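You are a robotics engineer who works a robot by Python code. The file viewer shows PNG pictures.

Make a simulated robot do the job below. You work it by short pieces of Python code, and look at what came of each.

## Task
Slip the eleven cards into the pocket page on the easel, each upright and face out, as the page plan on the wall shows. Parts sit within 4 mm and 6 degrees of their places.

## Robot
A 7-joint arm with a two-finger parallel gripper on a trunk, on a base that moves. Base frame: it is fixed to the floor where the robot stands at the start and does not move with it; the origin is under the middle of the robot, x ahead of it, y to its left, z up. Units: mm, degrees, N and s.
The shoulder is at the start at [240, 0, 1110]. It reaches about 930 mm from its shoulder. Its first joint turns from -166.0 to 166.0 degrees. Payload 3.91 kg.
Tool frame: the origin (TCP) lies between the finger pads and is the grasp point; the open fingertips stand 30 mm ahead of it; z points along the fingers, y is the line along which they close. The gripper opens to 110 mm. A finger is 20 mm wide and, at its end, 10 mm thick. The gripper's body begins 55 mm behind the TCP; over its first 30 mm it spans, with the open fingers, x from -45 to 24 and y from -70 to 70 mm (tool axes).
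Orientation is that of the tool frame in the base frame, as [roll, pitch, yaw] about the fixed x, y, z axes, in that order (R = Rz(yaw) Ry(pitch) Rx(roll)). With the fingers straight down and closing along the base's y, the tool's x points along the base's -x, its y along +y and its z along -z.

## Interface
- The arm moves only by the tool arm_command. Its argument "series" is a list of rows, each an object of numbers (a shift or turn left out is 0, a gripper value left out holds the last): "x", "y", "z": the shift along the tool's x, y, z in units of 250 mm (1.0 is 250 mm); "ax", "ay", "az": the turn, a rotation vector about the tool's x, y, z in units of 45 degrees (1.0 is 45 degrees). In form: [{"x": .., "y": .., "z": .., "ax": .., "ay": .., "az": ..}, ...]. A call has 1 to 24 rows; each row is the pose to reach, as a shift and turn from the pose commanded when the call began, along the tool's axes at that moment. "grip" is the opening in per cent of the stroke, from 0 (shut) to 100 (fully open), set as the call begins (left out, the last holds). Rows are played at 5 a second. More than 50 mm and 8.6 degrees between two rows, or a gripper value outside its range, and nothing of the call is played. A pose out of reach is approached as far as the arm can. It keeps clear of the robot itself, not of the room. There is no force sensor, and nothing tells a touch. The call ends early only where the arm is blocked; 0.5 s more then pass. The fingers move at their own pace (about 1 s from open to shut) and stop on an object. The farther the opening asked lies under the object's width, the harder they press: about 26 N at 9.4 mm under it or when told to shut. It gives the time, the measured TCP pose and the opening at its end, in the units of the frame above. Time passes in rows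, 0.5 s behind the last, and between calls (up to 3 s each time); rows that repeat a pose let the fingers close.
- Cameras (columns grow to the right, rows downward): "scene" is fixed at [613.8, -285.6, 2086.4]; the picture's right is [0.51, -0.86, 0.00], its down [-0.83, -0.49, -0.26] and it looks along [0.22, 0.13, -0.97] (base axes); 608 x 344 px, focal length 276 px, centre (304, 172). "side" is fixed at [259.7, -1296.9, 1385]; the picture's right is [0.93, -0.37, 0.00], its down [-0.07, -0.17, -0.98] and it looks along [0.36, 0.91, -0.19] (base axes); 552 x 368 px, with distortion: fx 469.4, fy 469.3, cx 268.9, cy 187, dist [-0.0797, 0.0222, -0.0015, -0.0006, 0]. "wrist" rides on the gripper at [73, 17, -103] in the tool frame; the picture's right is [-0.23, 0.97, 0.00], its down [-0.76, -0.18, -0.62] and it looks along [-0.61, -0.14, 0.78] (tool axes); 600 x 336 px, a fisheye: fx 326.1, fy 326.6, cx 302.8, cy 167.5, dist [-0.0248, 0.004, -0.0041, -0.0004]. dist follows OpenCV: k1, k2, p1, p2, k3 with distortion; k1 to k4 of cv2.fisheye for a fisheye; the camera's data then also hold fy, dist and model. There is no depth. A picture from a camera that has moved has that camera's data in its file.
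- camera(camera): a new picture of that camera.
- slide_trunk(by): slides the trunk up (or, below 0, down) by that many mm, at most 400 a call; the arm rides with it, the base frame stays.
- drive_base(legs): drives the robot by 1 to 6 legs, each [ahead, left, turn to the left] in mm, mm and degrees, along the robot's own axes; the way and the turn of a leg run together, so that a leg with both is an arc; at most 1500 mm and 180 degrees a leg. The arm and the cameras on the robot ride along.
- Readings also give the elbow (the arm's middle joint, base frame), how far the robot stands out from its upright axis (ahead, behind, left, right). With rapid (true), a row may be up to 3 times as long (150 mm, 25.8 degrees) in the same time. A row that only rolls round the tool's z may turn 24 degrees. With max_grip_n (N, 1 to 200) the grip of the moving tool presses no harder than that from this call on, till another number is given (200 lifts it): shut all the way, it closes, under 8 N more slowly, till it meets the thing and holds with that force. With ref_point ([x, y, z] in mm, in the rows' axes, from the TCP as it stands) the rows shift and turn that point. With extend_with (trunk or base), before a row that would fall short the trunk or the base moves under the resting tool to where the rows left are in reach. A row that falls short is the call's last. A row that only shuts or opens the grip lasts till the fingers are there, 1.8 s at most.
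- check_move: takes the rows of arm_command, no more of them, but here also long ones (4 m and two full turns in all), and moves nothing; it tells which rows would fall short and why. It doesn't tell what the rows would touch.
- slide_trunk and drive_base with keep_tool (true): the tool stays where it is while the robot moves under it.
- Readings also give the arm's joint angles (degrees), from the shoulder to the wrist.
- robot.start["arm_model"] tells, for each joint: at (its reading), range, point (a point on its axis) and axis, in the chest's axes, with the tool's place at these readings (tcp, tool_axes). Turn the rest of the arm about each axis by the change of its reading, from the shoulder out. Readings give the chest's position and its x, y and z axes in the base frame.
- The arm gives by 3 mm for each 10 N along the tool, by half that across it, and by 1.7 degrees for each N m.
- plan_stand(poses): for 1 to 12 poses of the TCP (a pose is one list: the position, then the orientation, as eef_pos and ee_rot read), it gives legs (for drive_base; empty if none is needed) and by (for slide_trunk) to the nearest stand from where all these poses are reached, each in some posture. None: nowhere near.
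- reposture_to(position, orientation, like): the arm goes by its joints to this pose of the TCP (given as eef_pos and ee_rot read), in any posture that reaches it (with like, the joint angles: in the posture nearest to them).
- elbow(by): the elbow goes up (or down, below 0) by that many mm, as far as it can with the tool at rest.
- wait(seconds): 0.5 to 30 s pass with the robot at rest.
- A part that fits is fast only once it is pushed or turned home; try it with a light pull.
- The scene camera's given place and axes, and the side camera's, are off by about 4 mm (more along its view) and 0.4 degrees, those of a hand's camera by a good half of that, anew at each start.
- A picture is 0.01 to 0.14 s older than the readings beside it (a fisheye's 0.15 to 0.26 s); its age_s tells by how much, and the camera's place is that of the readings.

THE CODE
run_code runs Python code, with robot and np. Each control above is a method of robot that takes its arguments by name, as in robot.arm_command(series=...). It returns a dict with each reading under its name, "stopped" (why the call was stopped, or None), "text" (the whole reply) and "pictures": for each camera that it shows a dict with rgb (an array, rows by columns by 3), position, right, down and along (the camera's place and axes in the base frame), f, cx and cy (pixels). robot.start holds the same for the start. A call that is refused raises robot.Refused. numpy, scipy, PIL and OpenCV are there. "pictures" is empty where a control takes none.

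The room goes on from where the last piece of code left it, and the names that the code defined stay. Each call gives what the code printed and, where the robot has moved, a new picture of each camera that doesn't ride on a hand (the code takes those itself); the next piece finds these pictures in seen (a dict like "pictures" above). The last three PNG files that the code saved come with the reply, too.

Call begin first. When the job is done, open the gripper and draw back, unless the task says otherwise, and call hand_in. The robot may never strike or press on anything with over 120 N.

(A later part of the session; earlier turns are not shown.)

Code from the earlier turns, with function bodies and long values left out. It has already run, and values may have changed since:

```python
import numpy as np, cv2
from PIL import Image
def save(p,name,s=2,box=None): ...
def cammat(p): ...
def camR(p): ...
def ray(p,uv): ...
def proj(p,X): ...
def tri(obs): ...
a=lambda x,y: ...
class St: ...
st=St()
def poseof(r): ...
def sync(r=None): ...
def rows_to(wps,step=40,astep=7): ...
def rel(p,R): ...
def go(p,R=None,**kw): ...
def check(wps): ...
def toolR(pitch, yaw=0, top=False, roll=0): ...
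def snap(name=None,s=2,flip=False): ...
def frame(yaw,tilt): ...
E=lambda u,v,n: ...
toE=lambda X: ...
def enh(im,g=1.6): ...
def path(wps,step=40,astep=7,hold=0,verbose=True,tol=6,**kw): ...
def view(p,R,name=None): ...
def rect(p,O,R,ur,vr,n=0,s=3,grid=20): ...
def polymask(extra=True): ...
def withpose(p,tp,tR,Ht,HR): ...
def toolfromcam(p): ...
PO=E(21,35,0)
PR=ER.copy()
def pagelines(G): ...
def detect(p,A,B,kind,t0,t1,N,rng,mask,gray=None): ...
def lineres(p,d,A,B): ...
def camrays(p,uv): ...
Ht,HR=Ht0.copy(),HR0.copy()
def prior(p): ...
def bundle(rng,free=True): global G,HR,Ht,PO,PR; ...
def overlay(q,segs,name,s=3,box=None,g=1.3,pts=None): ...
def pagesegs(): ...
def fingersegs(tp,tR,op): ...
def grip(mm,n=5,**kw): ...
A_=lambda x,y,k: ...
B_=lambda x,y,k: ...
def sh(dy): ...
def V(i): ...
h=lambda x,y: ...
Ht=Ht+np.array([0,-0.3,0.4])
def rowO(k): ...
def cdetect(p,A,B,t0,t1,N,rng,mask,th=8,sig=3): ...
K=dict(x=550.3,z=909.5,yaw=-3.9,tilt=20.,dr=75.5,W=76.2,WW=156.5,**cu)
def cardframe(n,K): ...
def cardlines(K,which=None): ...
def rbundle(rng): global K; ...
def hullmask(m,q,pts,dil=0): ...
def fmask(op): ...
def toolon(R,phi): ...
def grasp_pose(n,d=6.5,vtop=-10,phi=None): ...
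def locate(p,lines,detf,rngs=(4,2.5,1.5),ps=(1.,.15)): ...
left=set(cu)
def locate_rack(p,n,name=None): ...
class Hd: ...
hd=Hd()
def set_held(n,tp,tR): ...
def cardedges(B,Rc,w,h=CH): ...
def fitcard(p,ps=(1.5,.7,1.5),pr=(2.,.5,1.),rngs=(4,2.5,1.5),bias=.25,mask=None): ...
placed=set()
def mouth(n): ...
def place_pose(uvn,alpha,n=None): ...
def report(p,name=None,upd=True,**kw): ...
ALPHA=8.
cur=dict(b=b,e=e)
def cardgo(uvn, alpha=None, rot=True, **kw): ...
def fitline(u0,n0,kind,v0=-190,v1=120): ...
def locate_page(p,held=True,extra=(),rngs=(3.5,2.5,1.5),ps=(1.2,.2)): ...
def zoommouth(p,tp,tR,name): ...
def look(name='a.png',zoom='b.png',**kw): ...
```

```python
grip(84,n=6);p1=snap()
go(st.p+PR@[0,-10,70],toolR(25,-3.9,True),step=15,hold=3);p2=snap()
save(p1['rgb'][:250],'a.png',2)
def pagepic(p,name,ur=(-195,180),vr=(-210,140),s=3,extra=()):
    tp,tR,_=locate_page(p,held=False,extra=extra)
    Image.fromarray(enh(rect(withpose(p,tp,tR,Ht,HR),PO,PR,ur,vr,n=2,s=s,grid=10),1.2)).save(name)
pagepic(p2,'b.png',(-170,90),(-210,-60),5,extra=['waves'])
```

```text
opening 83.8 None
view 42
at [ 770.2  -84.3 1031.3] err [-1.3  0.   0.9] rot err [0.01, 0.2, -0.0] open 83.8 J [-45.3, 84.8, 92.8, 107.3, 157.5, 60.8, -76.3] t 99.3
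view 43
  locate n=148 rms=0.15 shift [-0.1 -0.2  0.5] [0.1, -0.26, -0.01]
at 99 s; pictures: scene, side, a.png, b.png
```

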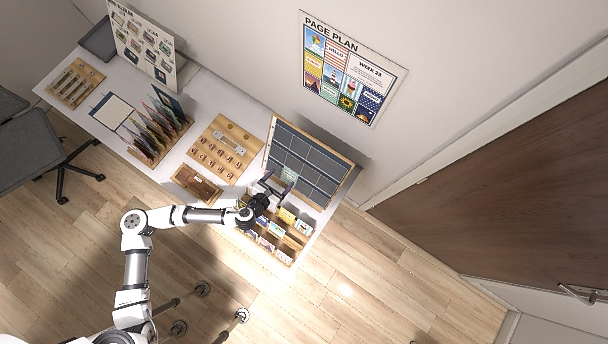

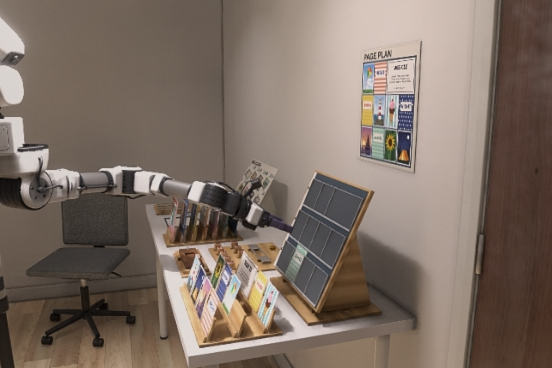

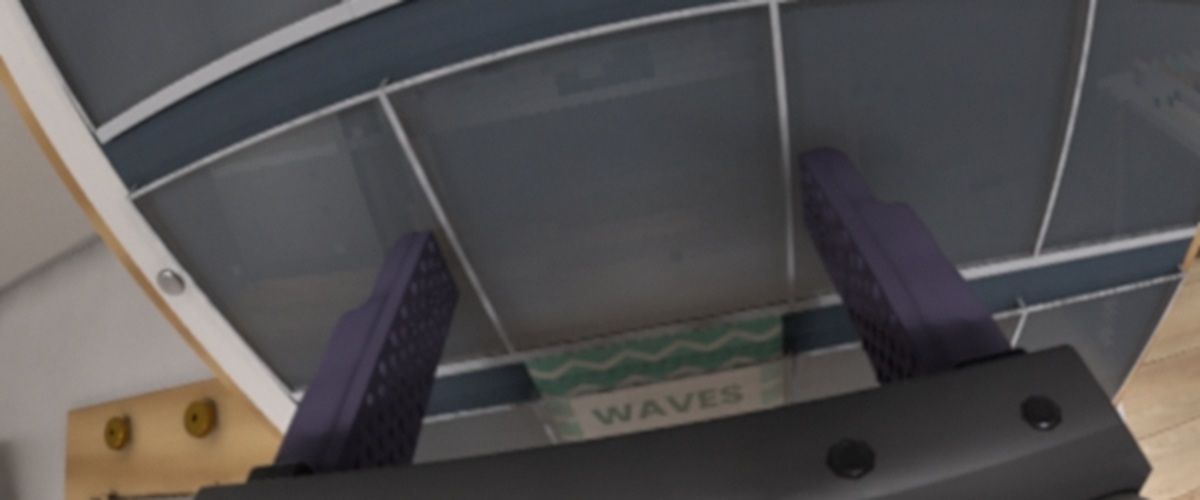

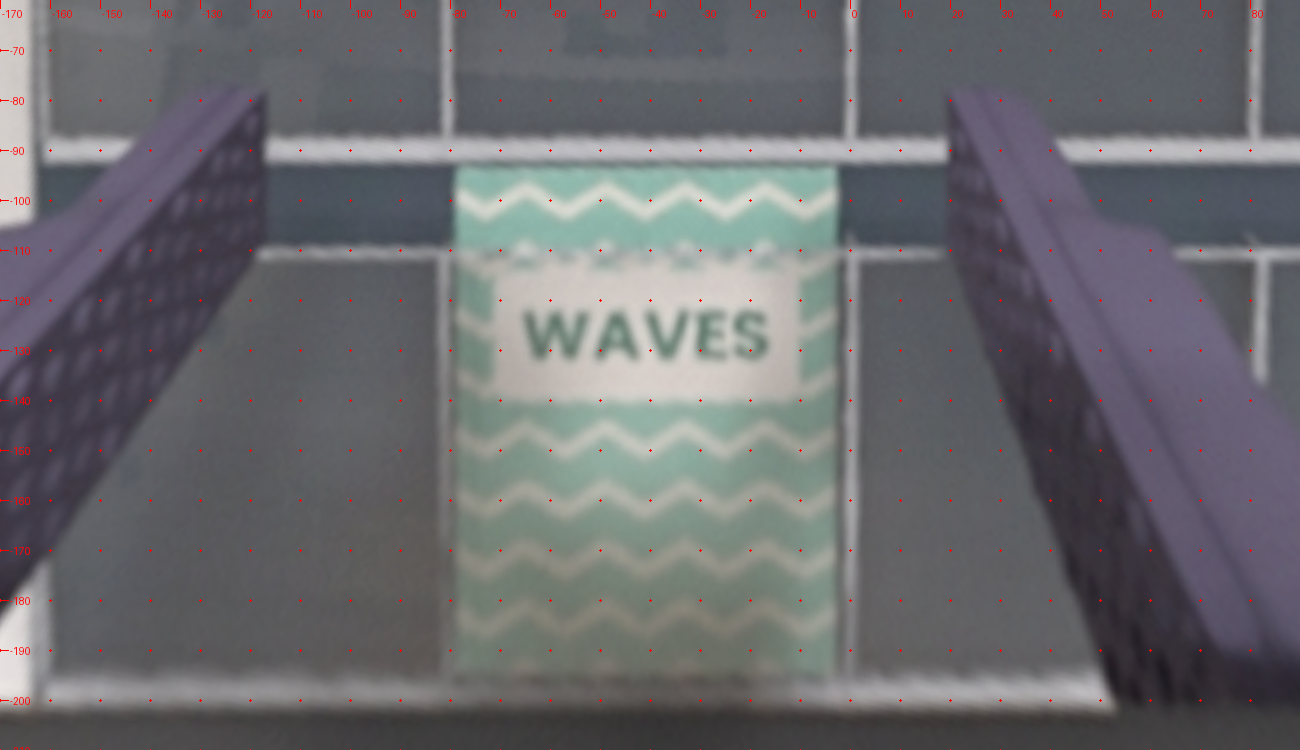

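```python
placed.add('waves')
def pick(n,via=True):
    gp,gR=grasp_pose(n);O,R=cardframe(n,K)
    wp=[(gp+R@[0,110,15],gR)] if via else []
    path(wp+[(gp+R@[0,50,14],gR)],grip=79.6/1.1,step=35,verbose=False)
    go(gp+R@[0,0,13],gR,step=15,hold=3,verbose=False)
    for it in range(4):
        p=snap();tp,tR=locate_rack(p,n);e=(tp-gp)@R;print('  true-goal',e)
        if abs(e[0])<.5 and it>0: break
        go(gp+R@[0,0,11]-(tp-st.p),gR,hold=3,verbose=False)
    assert abs(e[0])<.8 and 78.8<p['open']<80.6
    go(gp-(tp-st.p),gR,step=4,hold=3,verbose=False)
    p=snap();tp,tR=locate_rack(p,n);e=(tp-gp)@R;print('  in: true-goal',e)
    assert abs(e[0])<1.5 and abs(e[2])<1.6
    r=grip(0,n=10,max_grip_n=4); assert 74.5<r['opening']<76.8
    set_held(n,tp,tR); hd.B[1]=0; left.discard(n)
    go(st.p+R@[0,25,1],step=6,hold=2,verbose=False)
    p2=snap();B,Rc,uv=fitcard(p2)
    save(np.hstack([p['rgb'][30:250,120:520],p2['rgb'][30:250,120:520]]),'c.png',1.7)
    assert np.linalg.norm(B-hd.B)<3.5, B-hd.B
    hd.B,hd.R=B,Rc
    go(st.p+R@[0,95,3],step=25,verbose=False)
def moved(B0):
    d=hd.R.T@(hd.B-B0); print('  shift in grip',d); return d
def insert():
    P1,T1=place_pose([0,8,14],ALPHA)
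    path([(P1+PR@[0,25,45],T1)],step=25,verbose=False)
    go(P1,T1,step=12,hold=3,verbose=False);look(None,None)
    cardgo([0,6,6],ALPHA,step=4,hold=4,verbose=False);look(None,None)
    B0=hd.B.copy()
    for it in range(5):
        cardgo([0,3.8,2.9],ALPHA if it==0 else None,rot=(it==0),step=2,hold=4,verbose=False);look();b=cur['b']
        if abs(b[0])<.4 and 1.2<b[2]<3.5: break
    else: raise RuntimeError('not aligned')
    cardgo([0,-4,2.3],rot=False,step=1.5,hold=3,verbose=False);look();d=moved(B0)
    assert abs(d[1])<1 and cur['b'][1]<-2 and cur['b'][2]<4.3 and abs(cur['b'][0])<1.2
    cardgo([0,-20,2.3],7.7,rot=False,step=2.5,hold=3,verbose=False);look();d=moved(B0)
    assert abs(d[1])<1.2 and cur['b'][1]<-17
def release(name='c.png'):
    n=hd.n;grip(84,n=6)
    go(st.p+PR@[0,-10,70],toolR(27,-3.9,True),step=15,hold=3,verbose=False);p2=snap()
    placed.add(n);m=mouth(n)
    pagepic(p2,name,(m[0]-100,m[0]+100),(m[1]-100,m[1]+40),4)
pick('sail');insert()
```

```text
view 44
  locate n=196 rms=0.24 shift [-0.3 -0.2 -1.3] [-0.04, -0.11, 0.01]
  true-goal [ 1.8 -1.3 11.3]
view 45
  locate n=193 rms=0.27 shift [ 0.2  0.2 -0.7] [0.05, 0.03, -0.01]
  true-goal [-1.2  1.4 10.7]
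view 46
  locate n=192 rms=0.26 shift [-0.2 -0.2 -1. ] [0.06, 0.01, 0.0]
  true-goal [-0.6  0.2 11.2]
view 47
  locate n=194 rms=0.27 shift [-0.   0.4 -0.7] [0.0, -0.01, -0.02]
  true-goal [ 0.8  0.2 11.4]
view 48
  locate n=172 rms=0.29 shift [-0.3 -0.3 -0.4] [0.02, -0.09, 0.03]
  in: true-goal [-1.5 -0.4 -0.3]
opening 75.6 None
view 49
  card n=[12, 16, 13, 16] rms=0.15 dx [-0.19, -0.28, -0.2, -0.3, -0.05, -0.02]
view 50
  card n=[13, 16, 16, 15] rms=0.17 dx [-0.05, -0.01, 0.11, 0.05, 0.05, 0.05]
  locate n=111 rms=0.09 shift [-0.3  0.6  0.3] [-0.03, -0.02, -0.01]
  card bottom uvn [1.38, 7.93, 12.6] rot [8.06, -0.12, 0.22] tip n [18.5, 18.7, 21.5, 21.8] v 99.2 true-cmd [ 1.  -0.  -1.2]
view 51
  card n=[16, 16, 16, 16] rms=0.15 dx [0.05, 0.04, -0.04, 0.13, 0.03, -0.04]
  locate n=104 rms=0.09 shift [-0.5  0.  -0. ] [-0.0, -0.04, 0.02]
  card bottom uvn [0.35, 5.32, 6.98] rot [8.15, -0.06, 0.17] tip n [12.9, 13.2, 16.0, 16.2] v 96.5 true-cmd [ 1.  -0.8 -0.1]
view 52
  card n=[13, 16, 16, 16] rms=0.11 dx [-0.04, 0.0, -0.04, -0.13, -0.03, 0.03]
  locate n=101 rms=0.09 shift [-0.1 -0.3 -0.1] [-0.02, -0.1, 0.02]
  card bottom uvn [-0.61, 4.21, 3.73] rot [7.74, 0.08, -0.15] tip n [9.2, 9.1, 12.3, 12.3] v 95.8 true-cmd [ 0.7 -0.2  0.3]
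view 53
  card n=[0, 13, 16, 15] rms=0.21 dx [-0.03, 0.01, -0.08, -0.21, 0.17, -0.2]
  locate n=100 rms=0.11 shift [ 0.   0.2 -0.2] [-0.03, -0.11, 0.1]
  card bottom uvn [0.21, 3.63, 2.94] rot [7.54, 0.24, -0.33] tip n [8.0, 7.9, 11.2, 11.1] v 95.2 true-cmd [ 1.1 -0.4  0. ]
view 54
  card n=[3, 16, 16, 16] rms=0.19 dx [0.15, 0.01, -0.14, 0.19, -0.03, 0.05]
  locate n=100 rms=0.08 shift [0.3 0.7 0.2] [-0.03, -0.09, 0.05]
  card bottom uvn [-0.15, -3.7, 1.39] rot [7.73, 0.21, -0.3] tip n [6.6, 6.6, 9.8, 9.7] v 87.7 true-cmd [ 0.9 -0.3 -0.7]
  shift in grip [-0.1  0.2  0.4]
view 55
  card n=[7, 16, 16, 16] rms=0.18 dx [-0.14, -0.01, 0.22, -0.25, -0.02, -0.08]
  locate n=95 rms=0.08 shift [ 0.9 -0.7 -0.2] [-0.0, -0.08, -0.06]
  card bottom uvn [0.62, -19.56, 2.91] rot [7.5, 0.18, -0.4] tip n [8.0, 8.0, 11.2, 11.1] v 72.1 true-cmd [ 1.7  0.4 -0.2]
  shift in grip [-0.3 -0.   0.6]
at 127 s; pictures: scene, side, c.png, a.png, b.png
```

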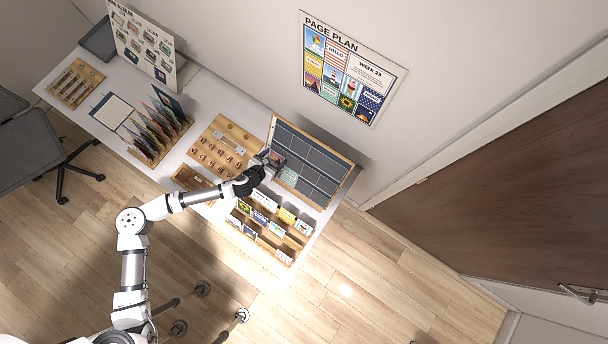

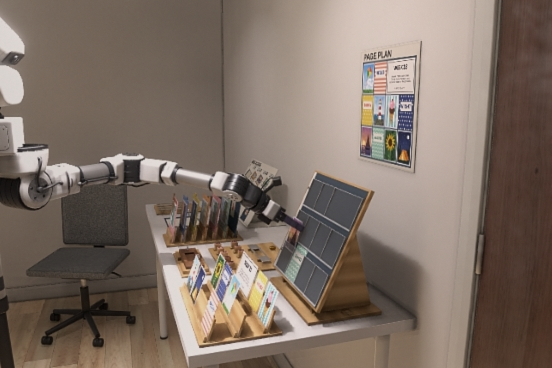

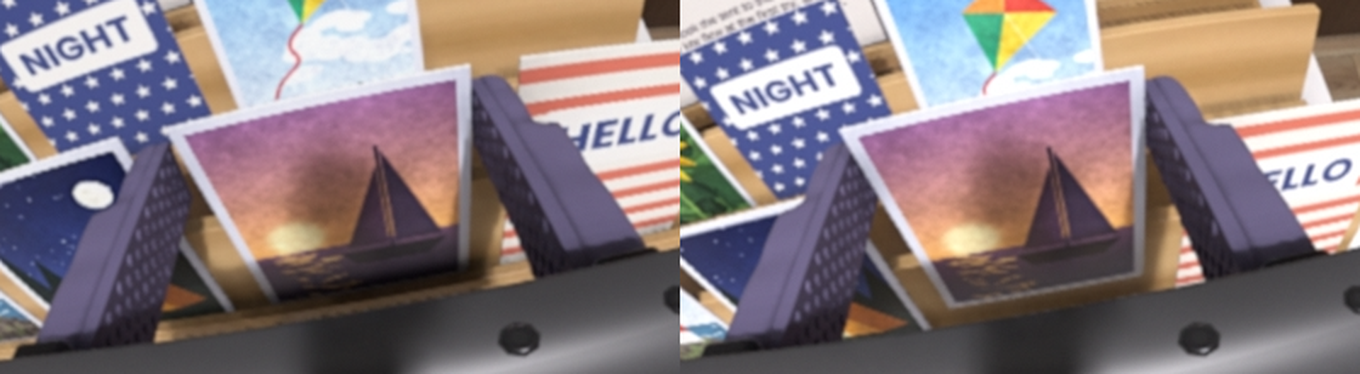

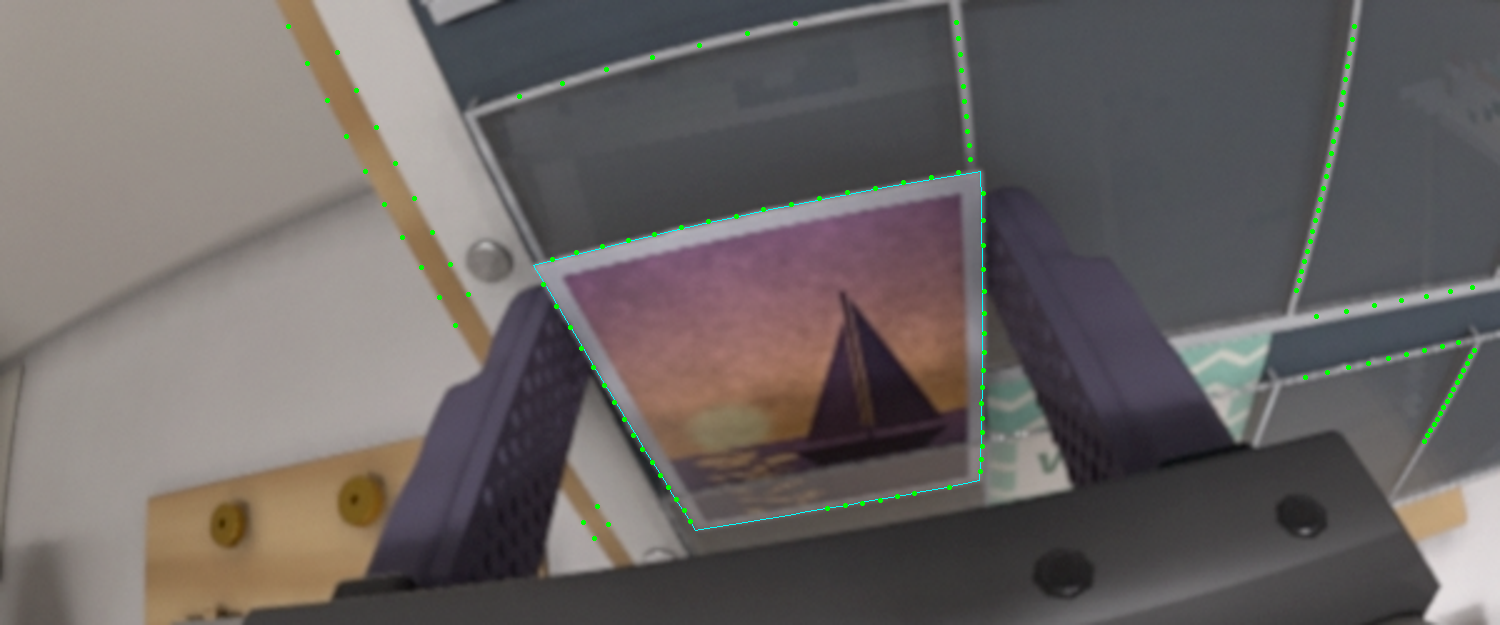

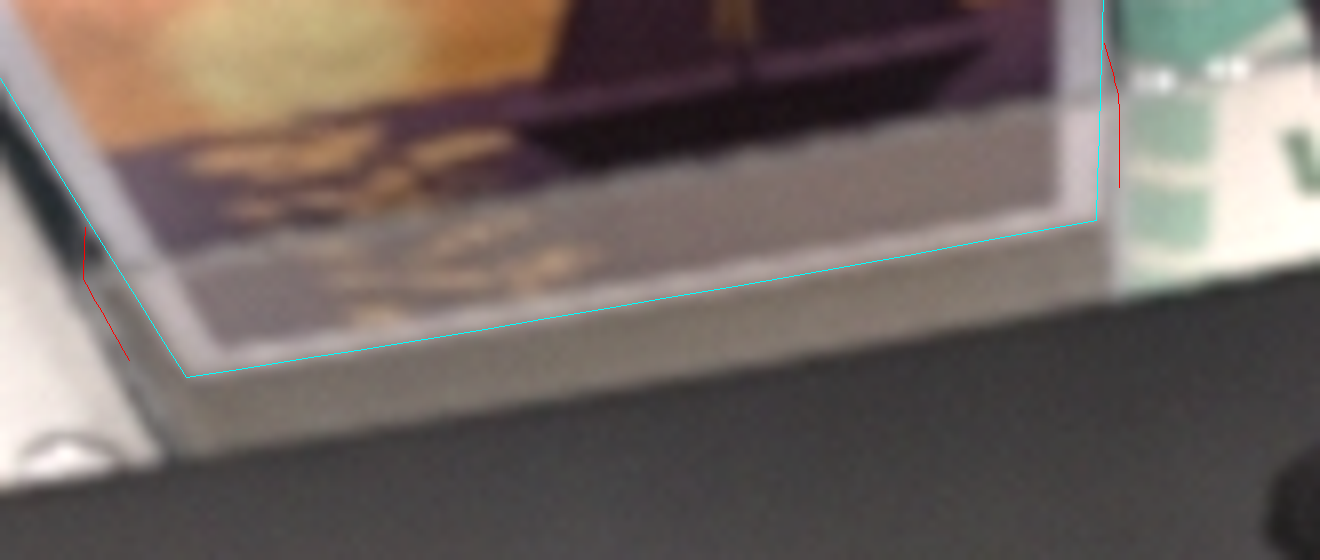

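```python
release('a.png')
go(st.p+PR@[3,0,0],hold=3,verbose=False)
for i in range(4):
    p=snap();tp,tR,_=locate_page(p,held=False);print((tp-st.p)@PR,(p['tp']-st.p)@PR,p['age_s']);st.last=robot.wait(seconds=.5)
for d in (-1,-1,-1,1,1,1):
    go(st.p+PR@[d,0,0],hold=3,verbose=False)
    p=snap();tp,tR,_=locate_page(p,held=False);print(d,(tp-st.p)@PR,(p['tp']-st.p)@PR)
```

```text
opening 83.9 None
view 56
  locate n=150 rms=0.06 shift [ 0.5 -0.3  0.1] [-0.02, -0.14, -0.0]
view 57
  locate n=159 rms=0.08 shift [-1.2 -0.4 -0.7] [-0.0, -0.13, 0.06]
[ 1.5 -0.  -0.3] [-0.1  1.3 -2.1] 0.23
view 58
  locate n=159 rms=0.07 shift [-1.  -0.3 -1.2] [0.01, -0.09, 0.02]
[ 1.2 -0.3 -0.6] [-0.2  1.3 -2. ] 0.242
view 59
  locate n=159 rms=0.07 shift [-1.  -0.3 -1.2] [0.01, -0.09, 0.02]
[ 1.2 -0.3 -0.6] [-0.2  1.3 -2. ] 0.221
view 60
  locate n=159 rms=0.07 shift [-1.  -0.3 -1.2] [0.0, -0.1, 0.02]
[ 1.2 -0.3 -0.6] [-0.2  1.3 -2. ] 0.233
view 61
  locate n=148 rms=0.07 shift [-0.1  0.  -0.2] [-0.01, -0.14, -0.05]
-1 [ 0.6 -0.1 -0.9] [ 0.5  0.2 -1.2]
view 62
  locate n=151 rms=0.07 shift [0.2 0.1 0.1] [0.01, -0.13, 0.0]
-1 [ 0.8 -0.3 -0.4] [ 0.6 -0.4  0.5]
view 63
  locate n=151 rms=0.06 shift [-0.   0.9  0.2] [-0.01, -0.13, -0.04]
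-1 [ 0.3 -0.2 -0.6] [ 0.9 -0.1 -0.8]
view 64
  locate n=158 rms=0.08 shift [-1.2  0.2 -1.2] [-0.05, -0.09, -0.01]
1 [ 1.2 -0.5 -0.3] [ 0.9  0.9 -0.9]
view 65
  locate n=157 rms=0.07 shift [-0.8 -0.6 -0.3] [0.0, -0.08, 0.01]
1 [ 0.9 -0.3 -0.9] [ 0.1 -0.3 -1.5]
view 66
  locate n=158 rms=0.07 shift [-0.7  0.2 -0.7] [-0.05, -0.11, 0.04]
1 [ 0.6 -0.6 -0.2] [ 1.   0.4 -0.5]
at 138 s; pictures: scene, side, a.png
```

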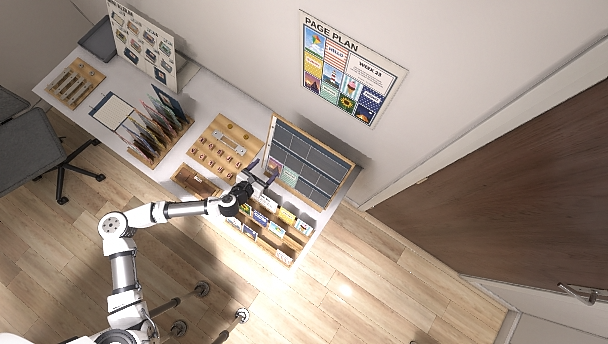

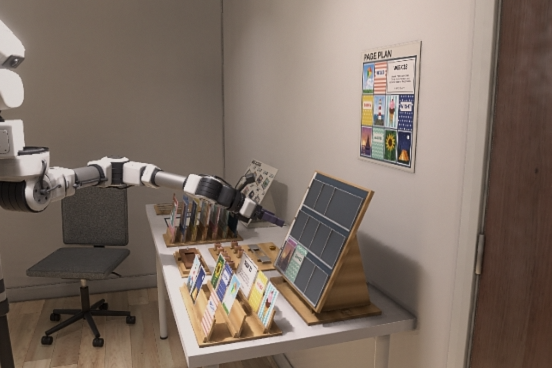

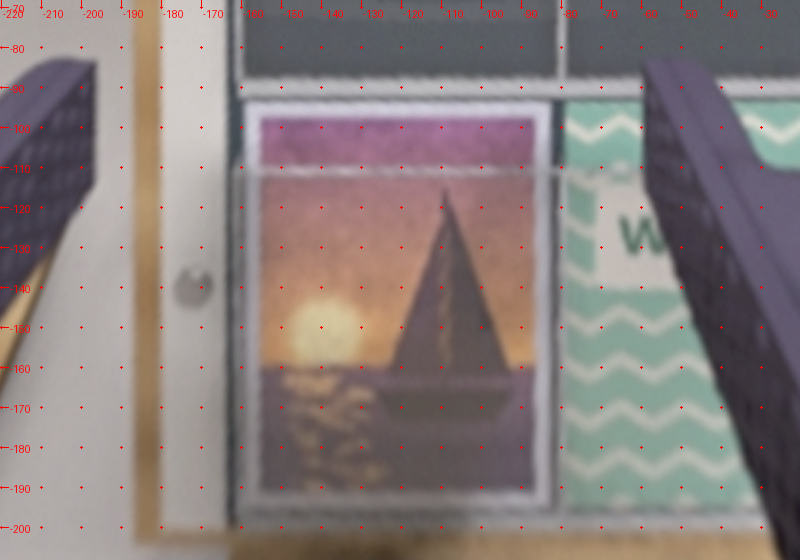

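```python
import io,contextlib
def quiet(f,*a,**k):
    buf=io.StringIO()
    try:
        with contextlib.redirect_stdout(buf): r=f(*a,**k)
    except BaseException:
        print(buf.getvalue()); raise
    print('\n'.join(l for l in buf.getvalue().split('\n') if l and not l.startswith('view') and 'card n=' not in l and 'locate n=' not in l))
    return r
def pick(n,via=True):
    gp,gR=grasp_pose(n);O,R=cardframe(n,K)
    wp=[(gp+R@[0,110,15],gR)] if via else []
    path(wp+[(gp+R@[0,50,14],gR)],grip=79.6/1.1,step=35,verbose=False)
    go(gp+R@[0,0,13],gR,step=15,hold=4,verbose=False)
    offs=[]
    for it in range(5):
        p=snap();tp,tR=locate_rack(p,n);e=(tp-gp)@R;print('  true-goal',e);offs.append(tp-st.p)
        if abs(e[0])<.6 and it>0: break
        go(gp+R@[0,0,11]-np.mean(offs,0),gR,hold=4,verbose=False)
    assert abs(e[0])<1 and 78.8<p['open']<80.6
    go(gp-np.mean(offs,0),gR,step=4,hold=3,verbose=False)
    p=snap();tp,tR=locate_rack(p,n);e=(tp-gp)@R;print('  in: true-goal',e)
    assert abs(e[0])<1.7 and abs(e[2])<1.6
    r=grip(0,n=10,max_grip_n=4); assert 74.5<r['opening']<76.8
    set_held(n,tp,tR); hd.B[1]=0; left.discard(n)
    go(st.p+R@[0,25,1],step=6,hold=2,verbose=False)
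    p2=snap();B,Rc,uv=fitcard(p2)
    save(np.hstack([p['rgb'][30:250,120:520],p2['rgb'][30:250,120:520]]),'c.png',1.7)
    assert np.linalg.norm(B-hd.B)<3.5, B-hd.B
    hd.B,hd.R=B,Rc
    go(st.p+R@[0,95,3],step=25,verbose=False)
def insert():
    P1,T1=place_pose([0,8,14],ALPHA)
    path([(P1+PR@[0,25,45],T1)],step=25,verbose=False)
    go(P1,T1,step=12,hold=4,verbose=False);look(None,None)
    cardgo([0,6,6],ALPHA,step=4,hold=4,verbose=False);look(None,None)
    B0=hd.B.copy()
    for it in range(6):
        cardgo([cur['b'][0]*.35,4,3],ALPHA if it==0 else None,rot=False,step=2,hold=4,verbose=False);look();b=cur['b']
        if abs(b[0])<.4 and 1.2<b[2]<3.8: break
    else: raise RuntimeError('not aligned')
    cardgo([b[0]*.4,-4,2.4],rot=False,step=1.5,hold=3,verbose=False);look();d=moved(B0)
    assert abs(d[1])<1 and cur['b'][1]<-2 and cur['b'][2]<4.3 and abs(cur['b'][0])<1.2
    cardgo([cur['b'][0]*.3,-20,2.3],7.8,rot=False,step=2.5,hold=3,verbose=False);look();d=moved(B0)
    assert abs(d[1])<1.2 and cur['b'][1]<-17
quiet(pick,'sunf');quiet(insert)
```

```text
true-goal [-1.2 -0.9 10.9]
  true-goal [ 0.1 -0.  11.4]
  in: true-goal [1.  0.6 0.6]
opening 75.8 None
  card bottom uvn [0.51, 8.42, 13.25] rot [8.28, -0.23, -0.02] tip n [20.4, 20.7, 23.3, 23.6] v 100.7 true-cmd [ 0.6  0.1 -0.4]
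  card bottom uvn [0.06, 5.63, 5.06] rot [8.22, -0.15, -0.09] tip n [12.1, 12.4, 15.0, 15.3] v 97.9 true-cmd [ 0.7 -0.4 -1.1]
  card bottom uvn [0.83, 4.1, 2.96] rot [7.83, -0.24, 0.16] tip n [9.3, 9.8, 12.3, 12.8] v 96.3 true-cmd [ 1.1 -0.2 -1.3]
  card bottom uvn [0.85, 4.13, 3.05] rot [7.83, -0.24, 0.17] tip n [9.4, 9.9, 12.4, 12.9] v 96.3 true-cmd [ 1.6 -0.  -1.3]
  card bottom uvn [0.04, 3.93, 3.6] rot [7.84, -0.2, 0.16] tip n [9.9, 10.3, 12.9, 13.3] v 96.1 true-cmd [ 1.4 -0.2 -0.8]
  card bottom uvn [0.17, -3.49, 2.67] rot [7.99, -0.11, 0.17] tip n [9.1, 9.5, 12.1, 12.5] v 88.5 true-cmd [ 1.5  0.2 -0.3]
  shift in grip [ 0.   0.2 -0.1]
  card bottom uvn [0.18, -19.87, 1.37] rot [7.96, -0.32, 0.3] tip n [7.8, 8.2, 10.8, 11.2] v 72.2 true-cmd [ 1.4  0.3 -1. ]
  shift in grip [ 0.2  0.1 -0.1]
at 164 s; pictures: scene, side, c.png, a.png, b.png
```

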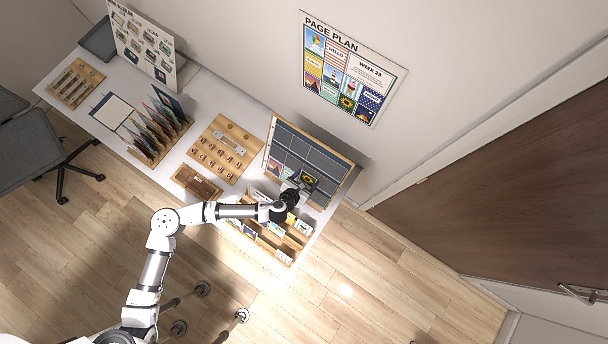

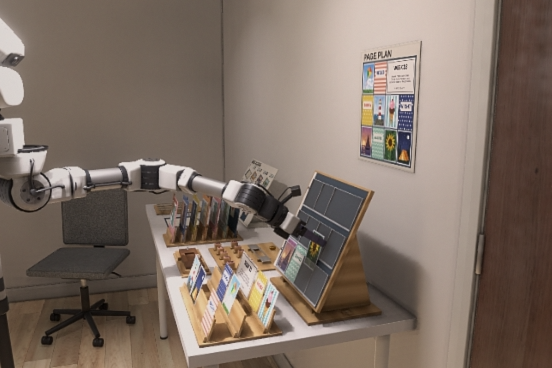

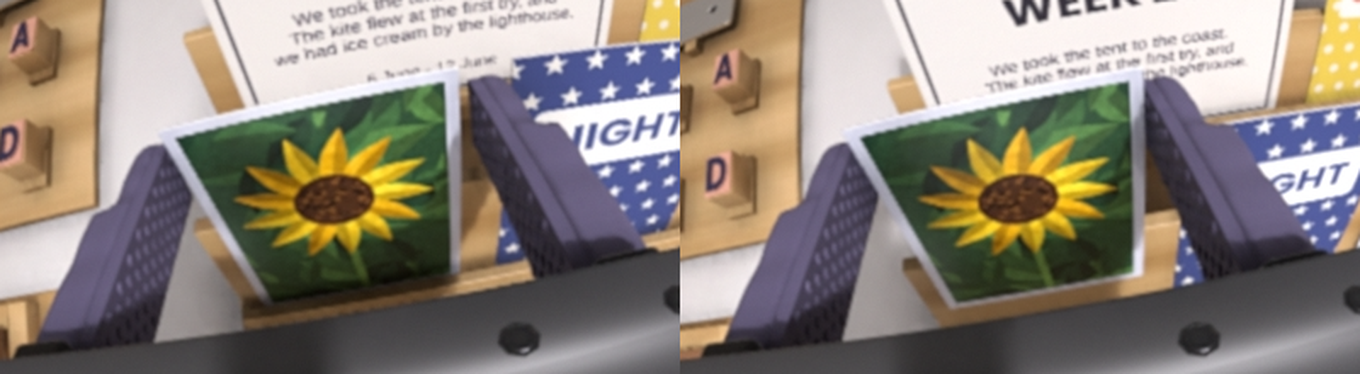

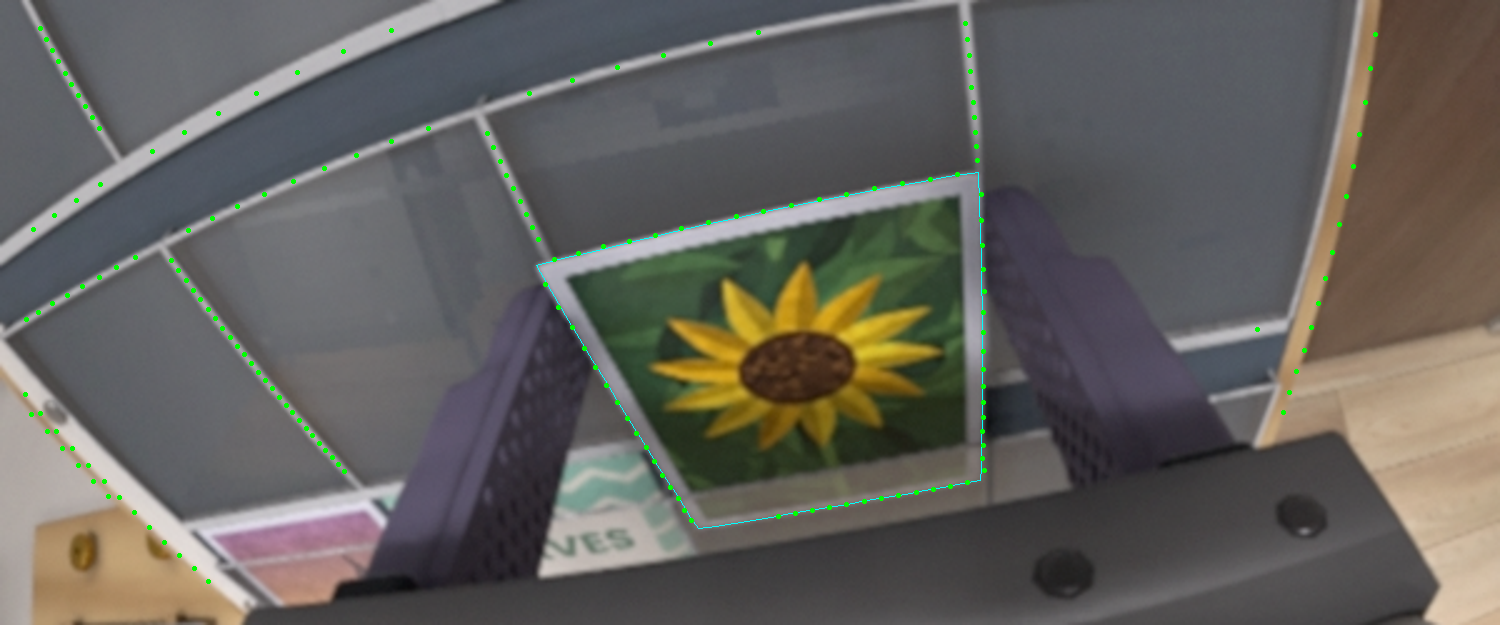

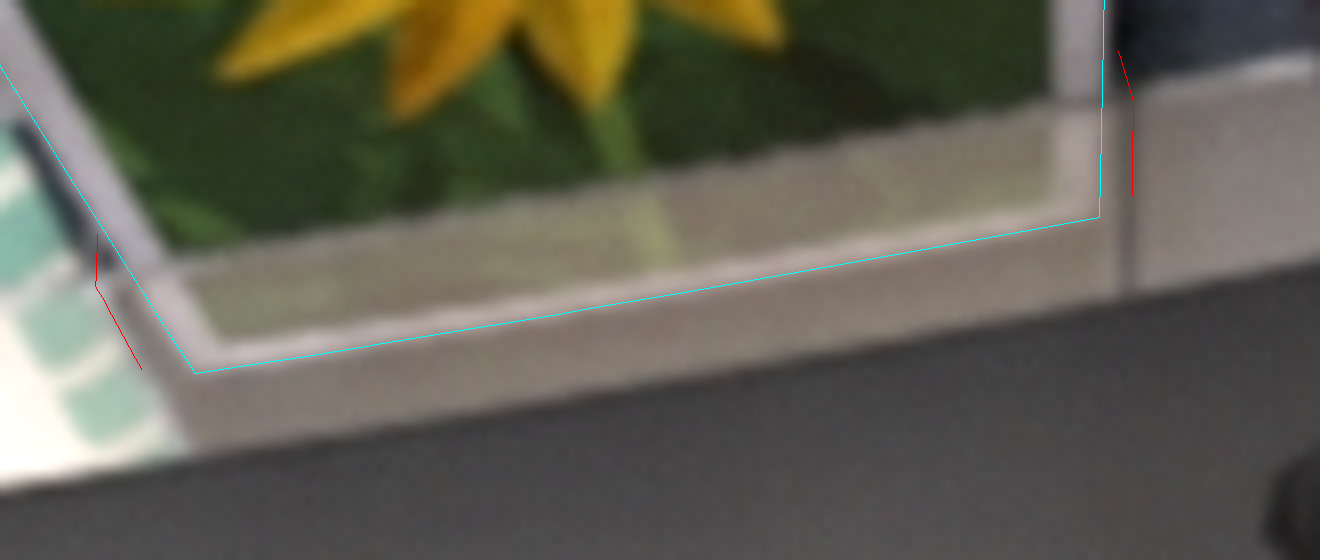

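```python
def summary():
    ims=[Image.open(f) for f in ('d.png','c.png','a.png','b.png')]
    ims=[ims[0].resize((560,392)),ims[1].resize((940,258)),ims[2],ims[3].resize((940,399))]
    I=Image.new('RGB',(1500,1290));I.paste(ims[0],(0,0));I.paste(ims[1],(560,0));I.paste(ims[3],(560,262));I.paste(ims[2],(0,665));I.save('s.png')
    import os
    for f in ('d.png','c.png','a.png','b.png'): os.remove(f)
quiet(release,'d.png');quiet(pick,'tent');quiet(insert);summary()
```

```text
opening 83.7 None

Traceback (most recent call last):
  File "code33", line 6, in quiet
    with contextlib.redirect_stdout(buf): r=f(*a,**k)
                                            ~^^^^^^^^
  File "code33", line 15, in pick
    go(gp+R@[0,0,13],gR,step=15,hold=4,verbose=False)
    ~~^^^^^^^^^^^^^^^^^^^^^^^^^^^^^^^^^^^^^^^^^^^^^^^
  File "code3", line 34, in go
    def go(p,R=None,**kw): return path([(p,st.R if R is None else R)],**kw)
                                  ~~~~^^^^^^^^^^^^^^^^^^^^^^^^^^^^^^^^^^^^^
  File "code8", line 10, in path
    if 'every row is in reach' not in c: raise RuntimeError('reach: '+c)
                                         ^^^^^^^^^^^^^^^^^^^^^^^^^^^^^^^
RuntimeError: reach: would fall short: row 3, 4, 5, 6, 7, 8 (row 3: joint 4, 5 at its end (1 is at the shoulder); short by 10.0 mm and 0.0 degrees; another posture of the arm reaches the last pose; with extend_with the robot looks for a place from which the rows are in reach)
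at 169 s; pictures: scene, side, d.png
```

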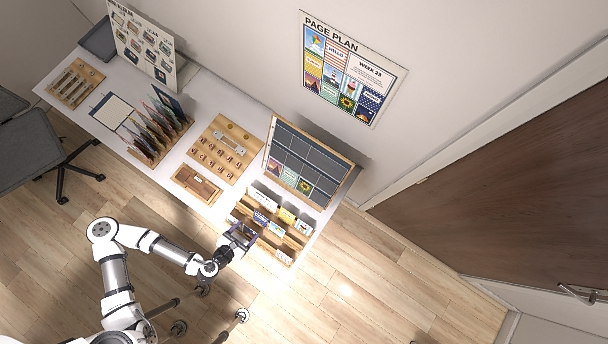

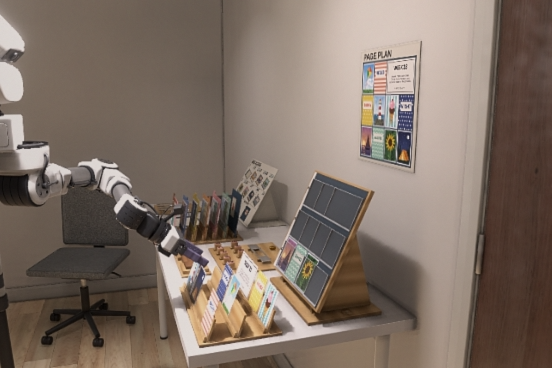

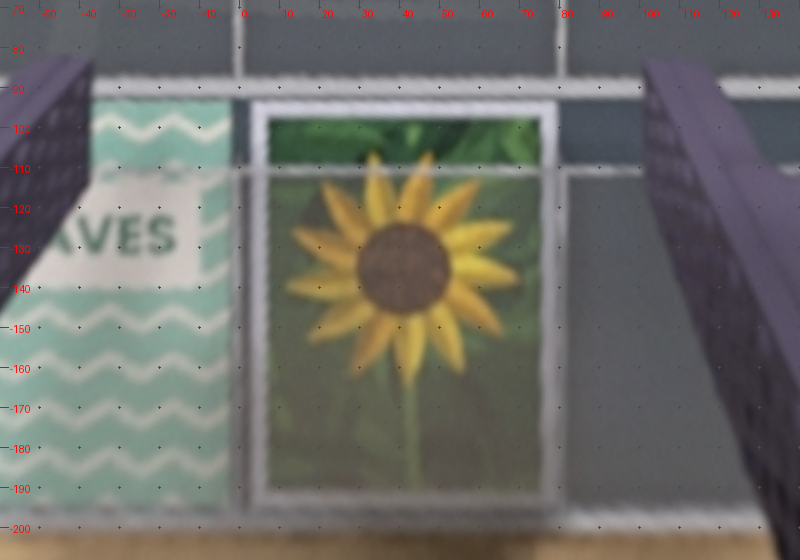

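```python
print(st.last['joint angles'],st.last['elbow'])
def drive(a,l=0,t=0):
    r=robot.drive_base(legs=[[a,l,t]]);print(r['stopped'],r['robot x, y, heading'],r['eef_pos']);st.last=robot.wait(seconds=.5);sync()
drive(-50)
for n in ('tent','light'):
    gp,gR=grasp_pose(n);O,R=cardframe(n,K)
    print(n,check([(gp+R@[0,50,14],gR),(gp+R@[0,0,13],gR),(gp,gR),(gp+R@[0,120,4],gR),place_pose([0,33,60],8,n),place_pose([0,8,3],8,n),place_pose([0,-20,2],8,n)]))
```

```text
[-61.2, 87.2, 108.1, 146.0, 160.4, 79.3, -91.6] [312.1, 299.9, 1143.2]
None [-178.1, 1.2, 0.1] [481.8, -64.2, 963.8]
tent every row is in reach
light every row is in reach
at 171 s; pictures: scene, side
```

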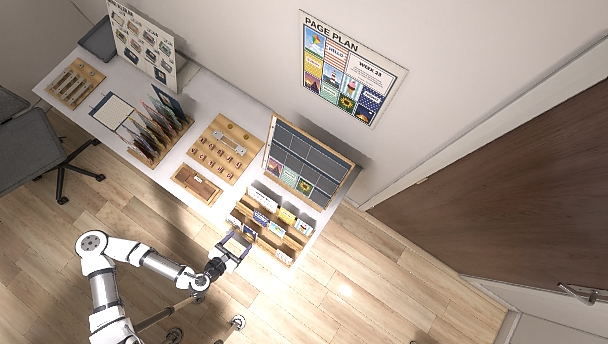

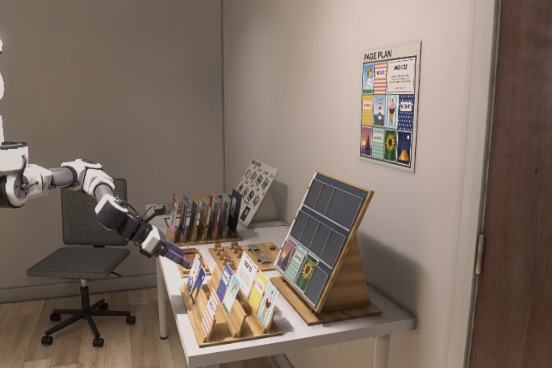

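```python
quiet(pick,'tent',False);quiet(insert);summary()
```

```text
Traceback (most recent call last):
  File "code33", line 6, in quiet
    with contextlib.redirect_stdout(buf): r=f(*a,**k)
                                            ~^^^^^^^^
  File "code33", line 15, in pick
    go(gp+R@[0,0,13],gR,step=15,hold=4,verbose=False)
    ~~^^^^^^^^^^^^^^^^^^^^^^^^^^^^^^^^^^^^^^^^^^^^^^^
  File "code3", line 34, in go
    def go(p,R=None,**kw): return path([(p,st.R if R is None else R)],**kw)
                                  ~~~~^^^^^^^^^^^^^^^^^^^^^^^^^^^^^^^^^^^^^
  File "code8", line 10, in path
    if 'every row is in reach' not in c: raise RuntimeError('reach: '+c)
                                         ^^^^^^^^^^^^^^^^^^^^^^^^^^^^^^^
RuntimeError: reach: would fall short: row 4, 5 (row 4: joint 5 at its end (1 is at the shoulder); short by 4.0 mm and 0.0 degrees; another posture of the arm reaches the last pose; with extend_with the robot looks for a place from which the rows are in reach)
at 173 s; pictures: scene, side
```

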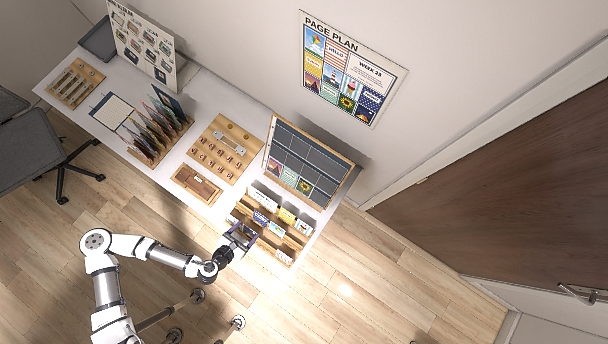

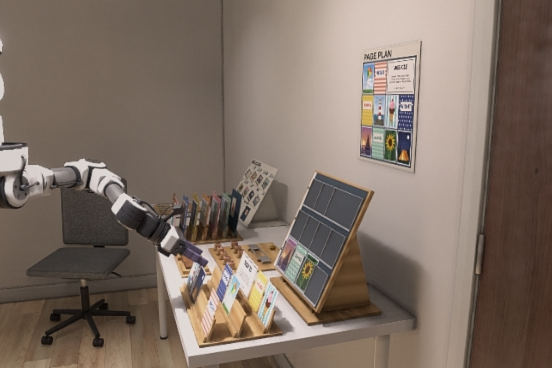

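```python
print(st.last['joint angles'],st.last['elbow'])
r=robot.elbow(by=-70);st.last=r;print(r['stopped'],r['joint angles'],r['elbow'],r['eef_pos'],st.p);sync()
n='tent';gp,gR=grasp_pose(n);O,R=cardframe(n,K)
print(robot.check_move(series=[rel(*q) for q in rows_to([(gp+R@[0,0,13],gR),(gp,gR)],10)])['text'])
```

```text
[-58.9, 87.7, 105.3, 138.1, 156.8, 74.2, -88.7] [274.2, 289.8, 1145.5]
None [-61.3, 77.7, 101.9, 138.1, 158.5, 78.0, -79.0] [258.3, 290.6, 1085.9] [529.2, -65.5, 960.7] [530.5 -63.8 961.4]
would fall short: row 5, 6, 7 (row 5: joint 5 at its end (1 is at the shoulder); short by 5.0 mm and 0.0 degrees; another posture of the arm reaches the last pose; with extend_with the robot looks for a place from which the rows are in reach)
at 174 s; pictures: scene, side
```

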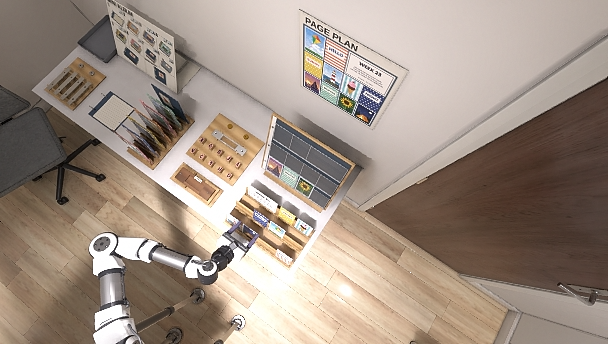

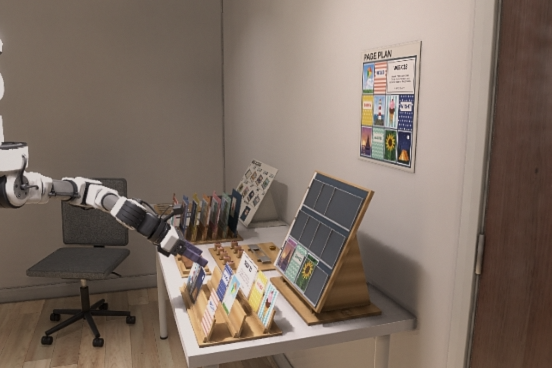

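```python
def trunk(by):
    r=robot.slide_trunk(by=by,keep_tool=True);st.last=robot.wait(seconds=.5);sync();print(r['stopped'],r['joint angles'],r['elbow'],r['eef_pos'],r['chest position'])
r=robot.elbow(by=60);st.last=r;sync()
trunk(-60)
for n in ('tent','light'):
    gp,gR=grasp_pose(n);O,R=cardframe(n,K)
    print(n,robot.check_move(series=[rel(*q) for q in rows_to([(gp+R@[0,50,14],gR),(gp+R@[0,0,13],gR),(gp,gR)],10)])['text'])
```

```text
None [-59.6, 92.4, 96.8, 139.9, 146.9, 75.3, -86.7] [273.8, 290.3, 1123.5] [530.0, -63.8, 957.8] [-40.9, 0.3, 1112.7]
tent every row is in reach
light every row is in reach
at 177 s; pictures: scene, side
```

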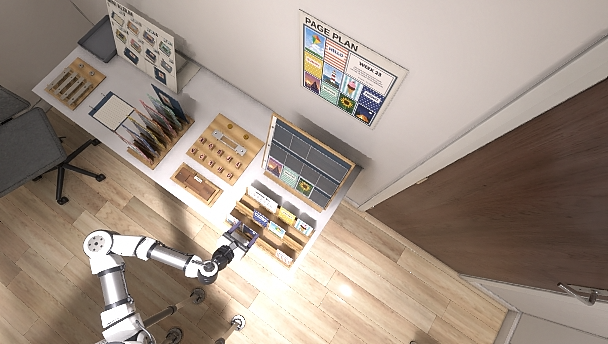

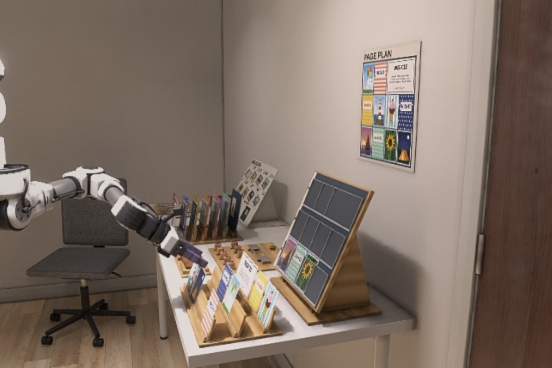

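```python
Image.new('RGB',(10,10)).save('d.png')
quiet(pick,'tent',False);quiet(insert);summary()
```

```text
true-goal [ 1.8  3.1 15.2]
  true-goal [-0.8 -0.2 10. ]
  true-goal [-0.9 -0.1 10. ]
  true-goal [-0.9 -0.2 10. ]
  true-goal [-0.9 -0.2 10. ]
  in: true-goal [ 0.7 -1.7  0. ]
opening 75.6 None
  card bottom uvn [0.13, 10.87, 14.02] rot [7.66, 0.05, -0.01] tip n [20.7, 21.0, 23.3, 23.5] v 102.4 true-cmd [ 0.1  3.1 -0.5]
  card bottom uvn [1.3, 6.77, 6.61] rot [8.25, -0.18, 0.41] tip n [13.9, 14.4, 16.4, 16.9] v 97.9 true-cmd [0.8 3.6 0.4]
  card bottom uvn [-0.28, 3.83, 3.01] rot [8.24, -0.16, 0.34] tip n [10.3, 10.7, 12.8, 13.1] v 95.0 true-cmd [0.2 3.3 0.7]
  card bottom uvn [-0.45, -3.39, 1.87] rot [8.36, -0.16, 0.37] tip n [9.4, 9.8, 11.8, 12.2] v 87.7 true-cmd [-0.2  3.9  0.4]
  shift in grip [-0.  -0.  -0.1]
  card bottom uvn [0.09, -20.55, 2.44] rot [8.07, -0.11, 0.35] tip n [9.5, 9.8, 12.2, 12.5] v 70.7 true-cmd [0.1 3.4 0.9]
  shift in grip [ 0.  -0.1 -0.6]
at 204 s; pictures: scene, side, s.png
```

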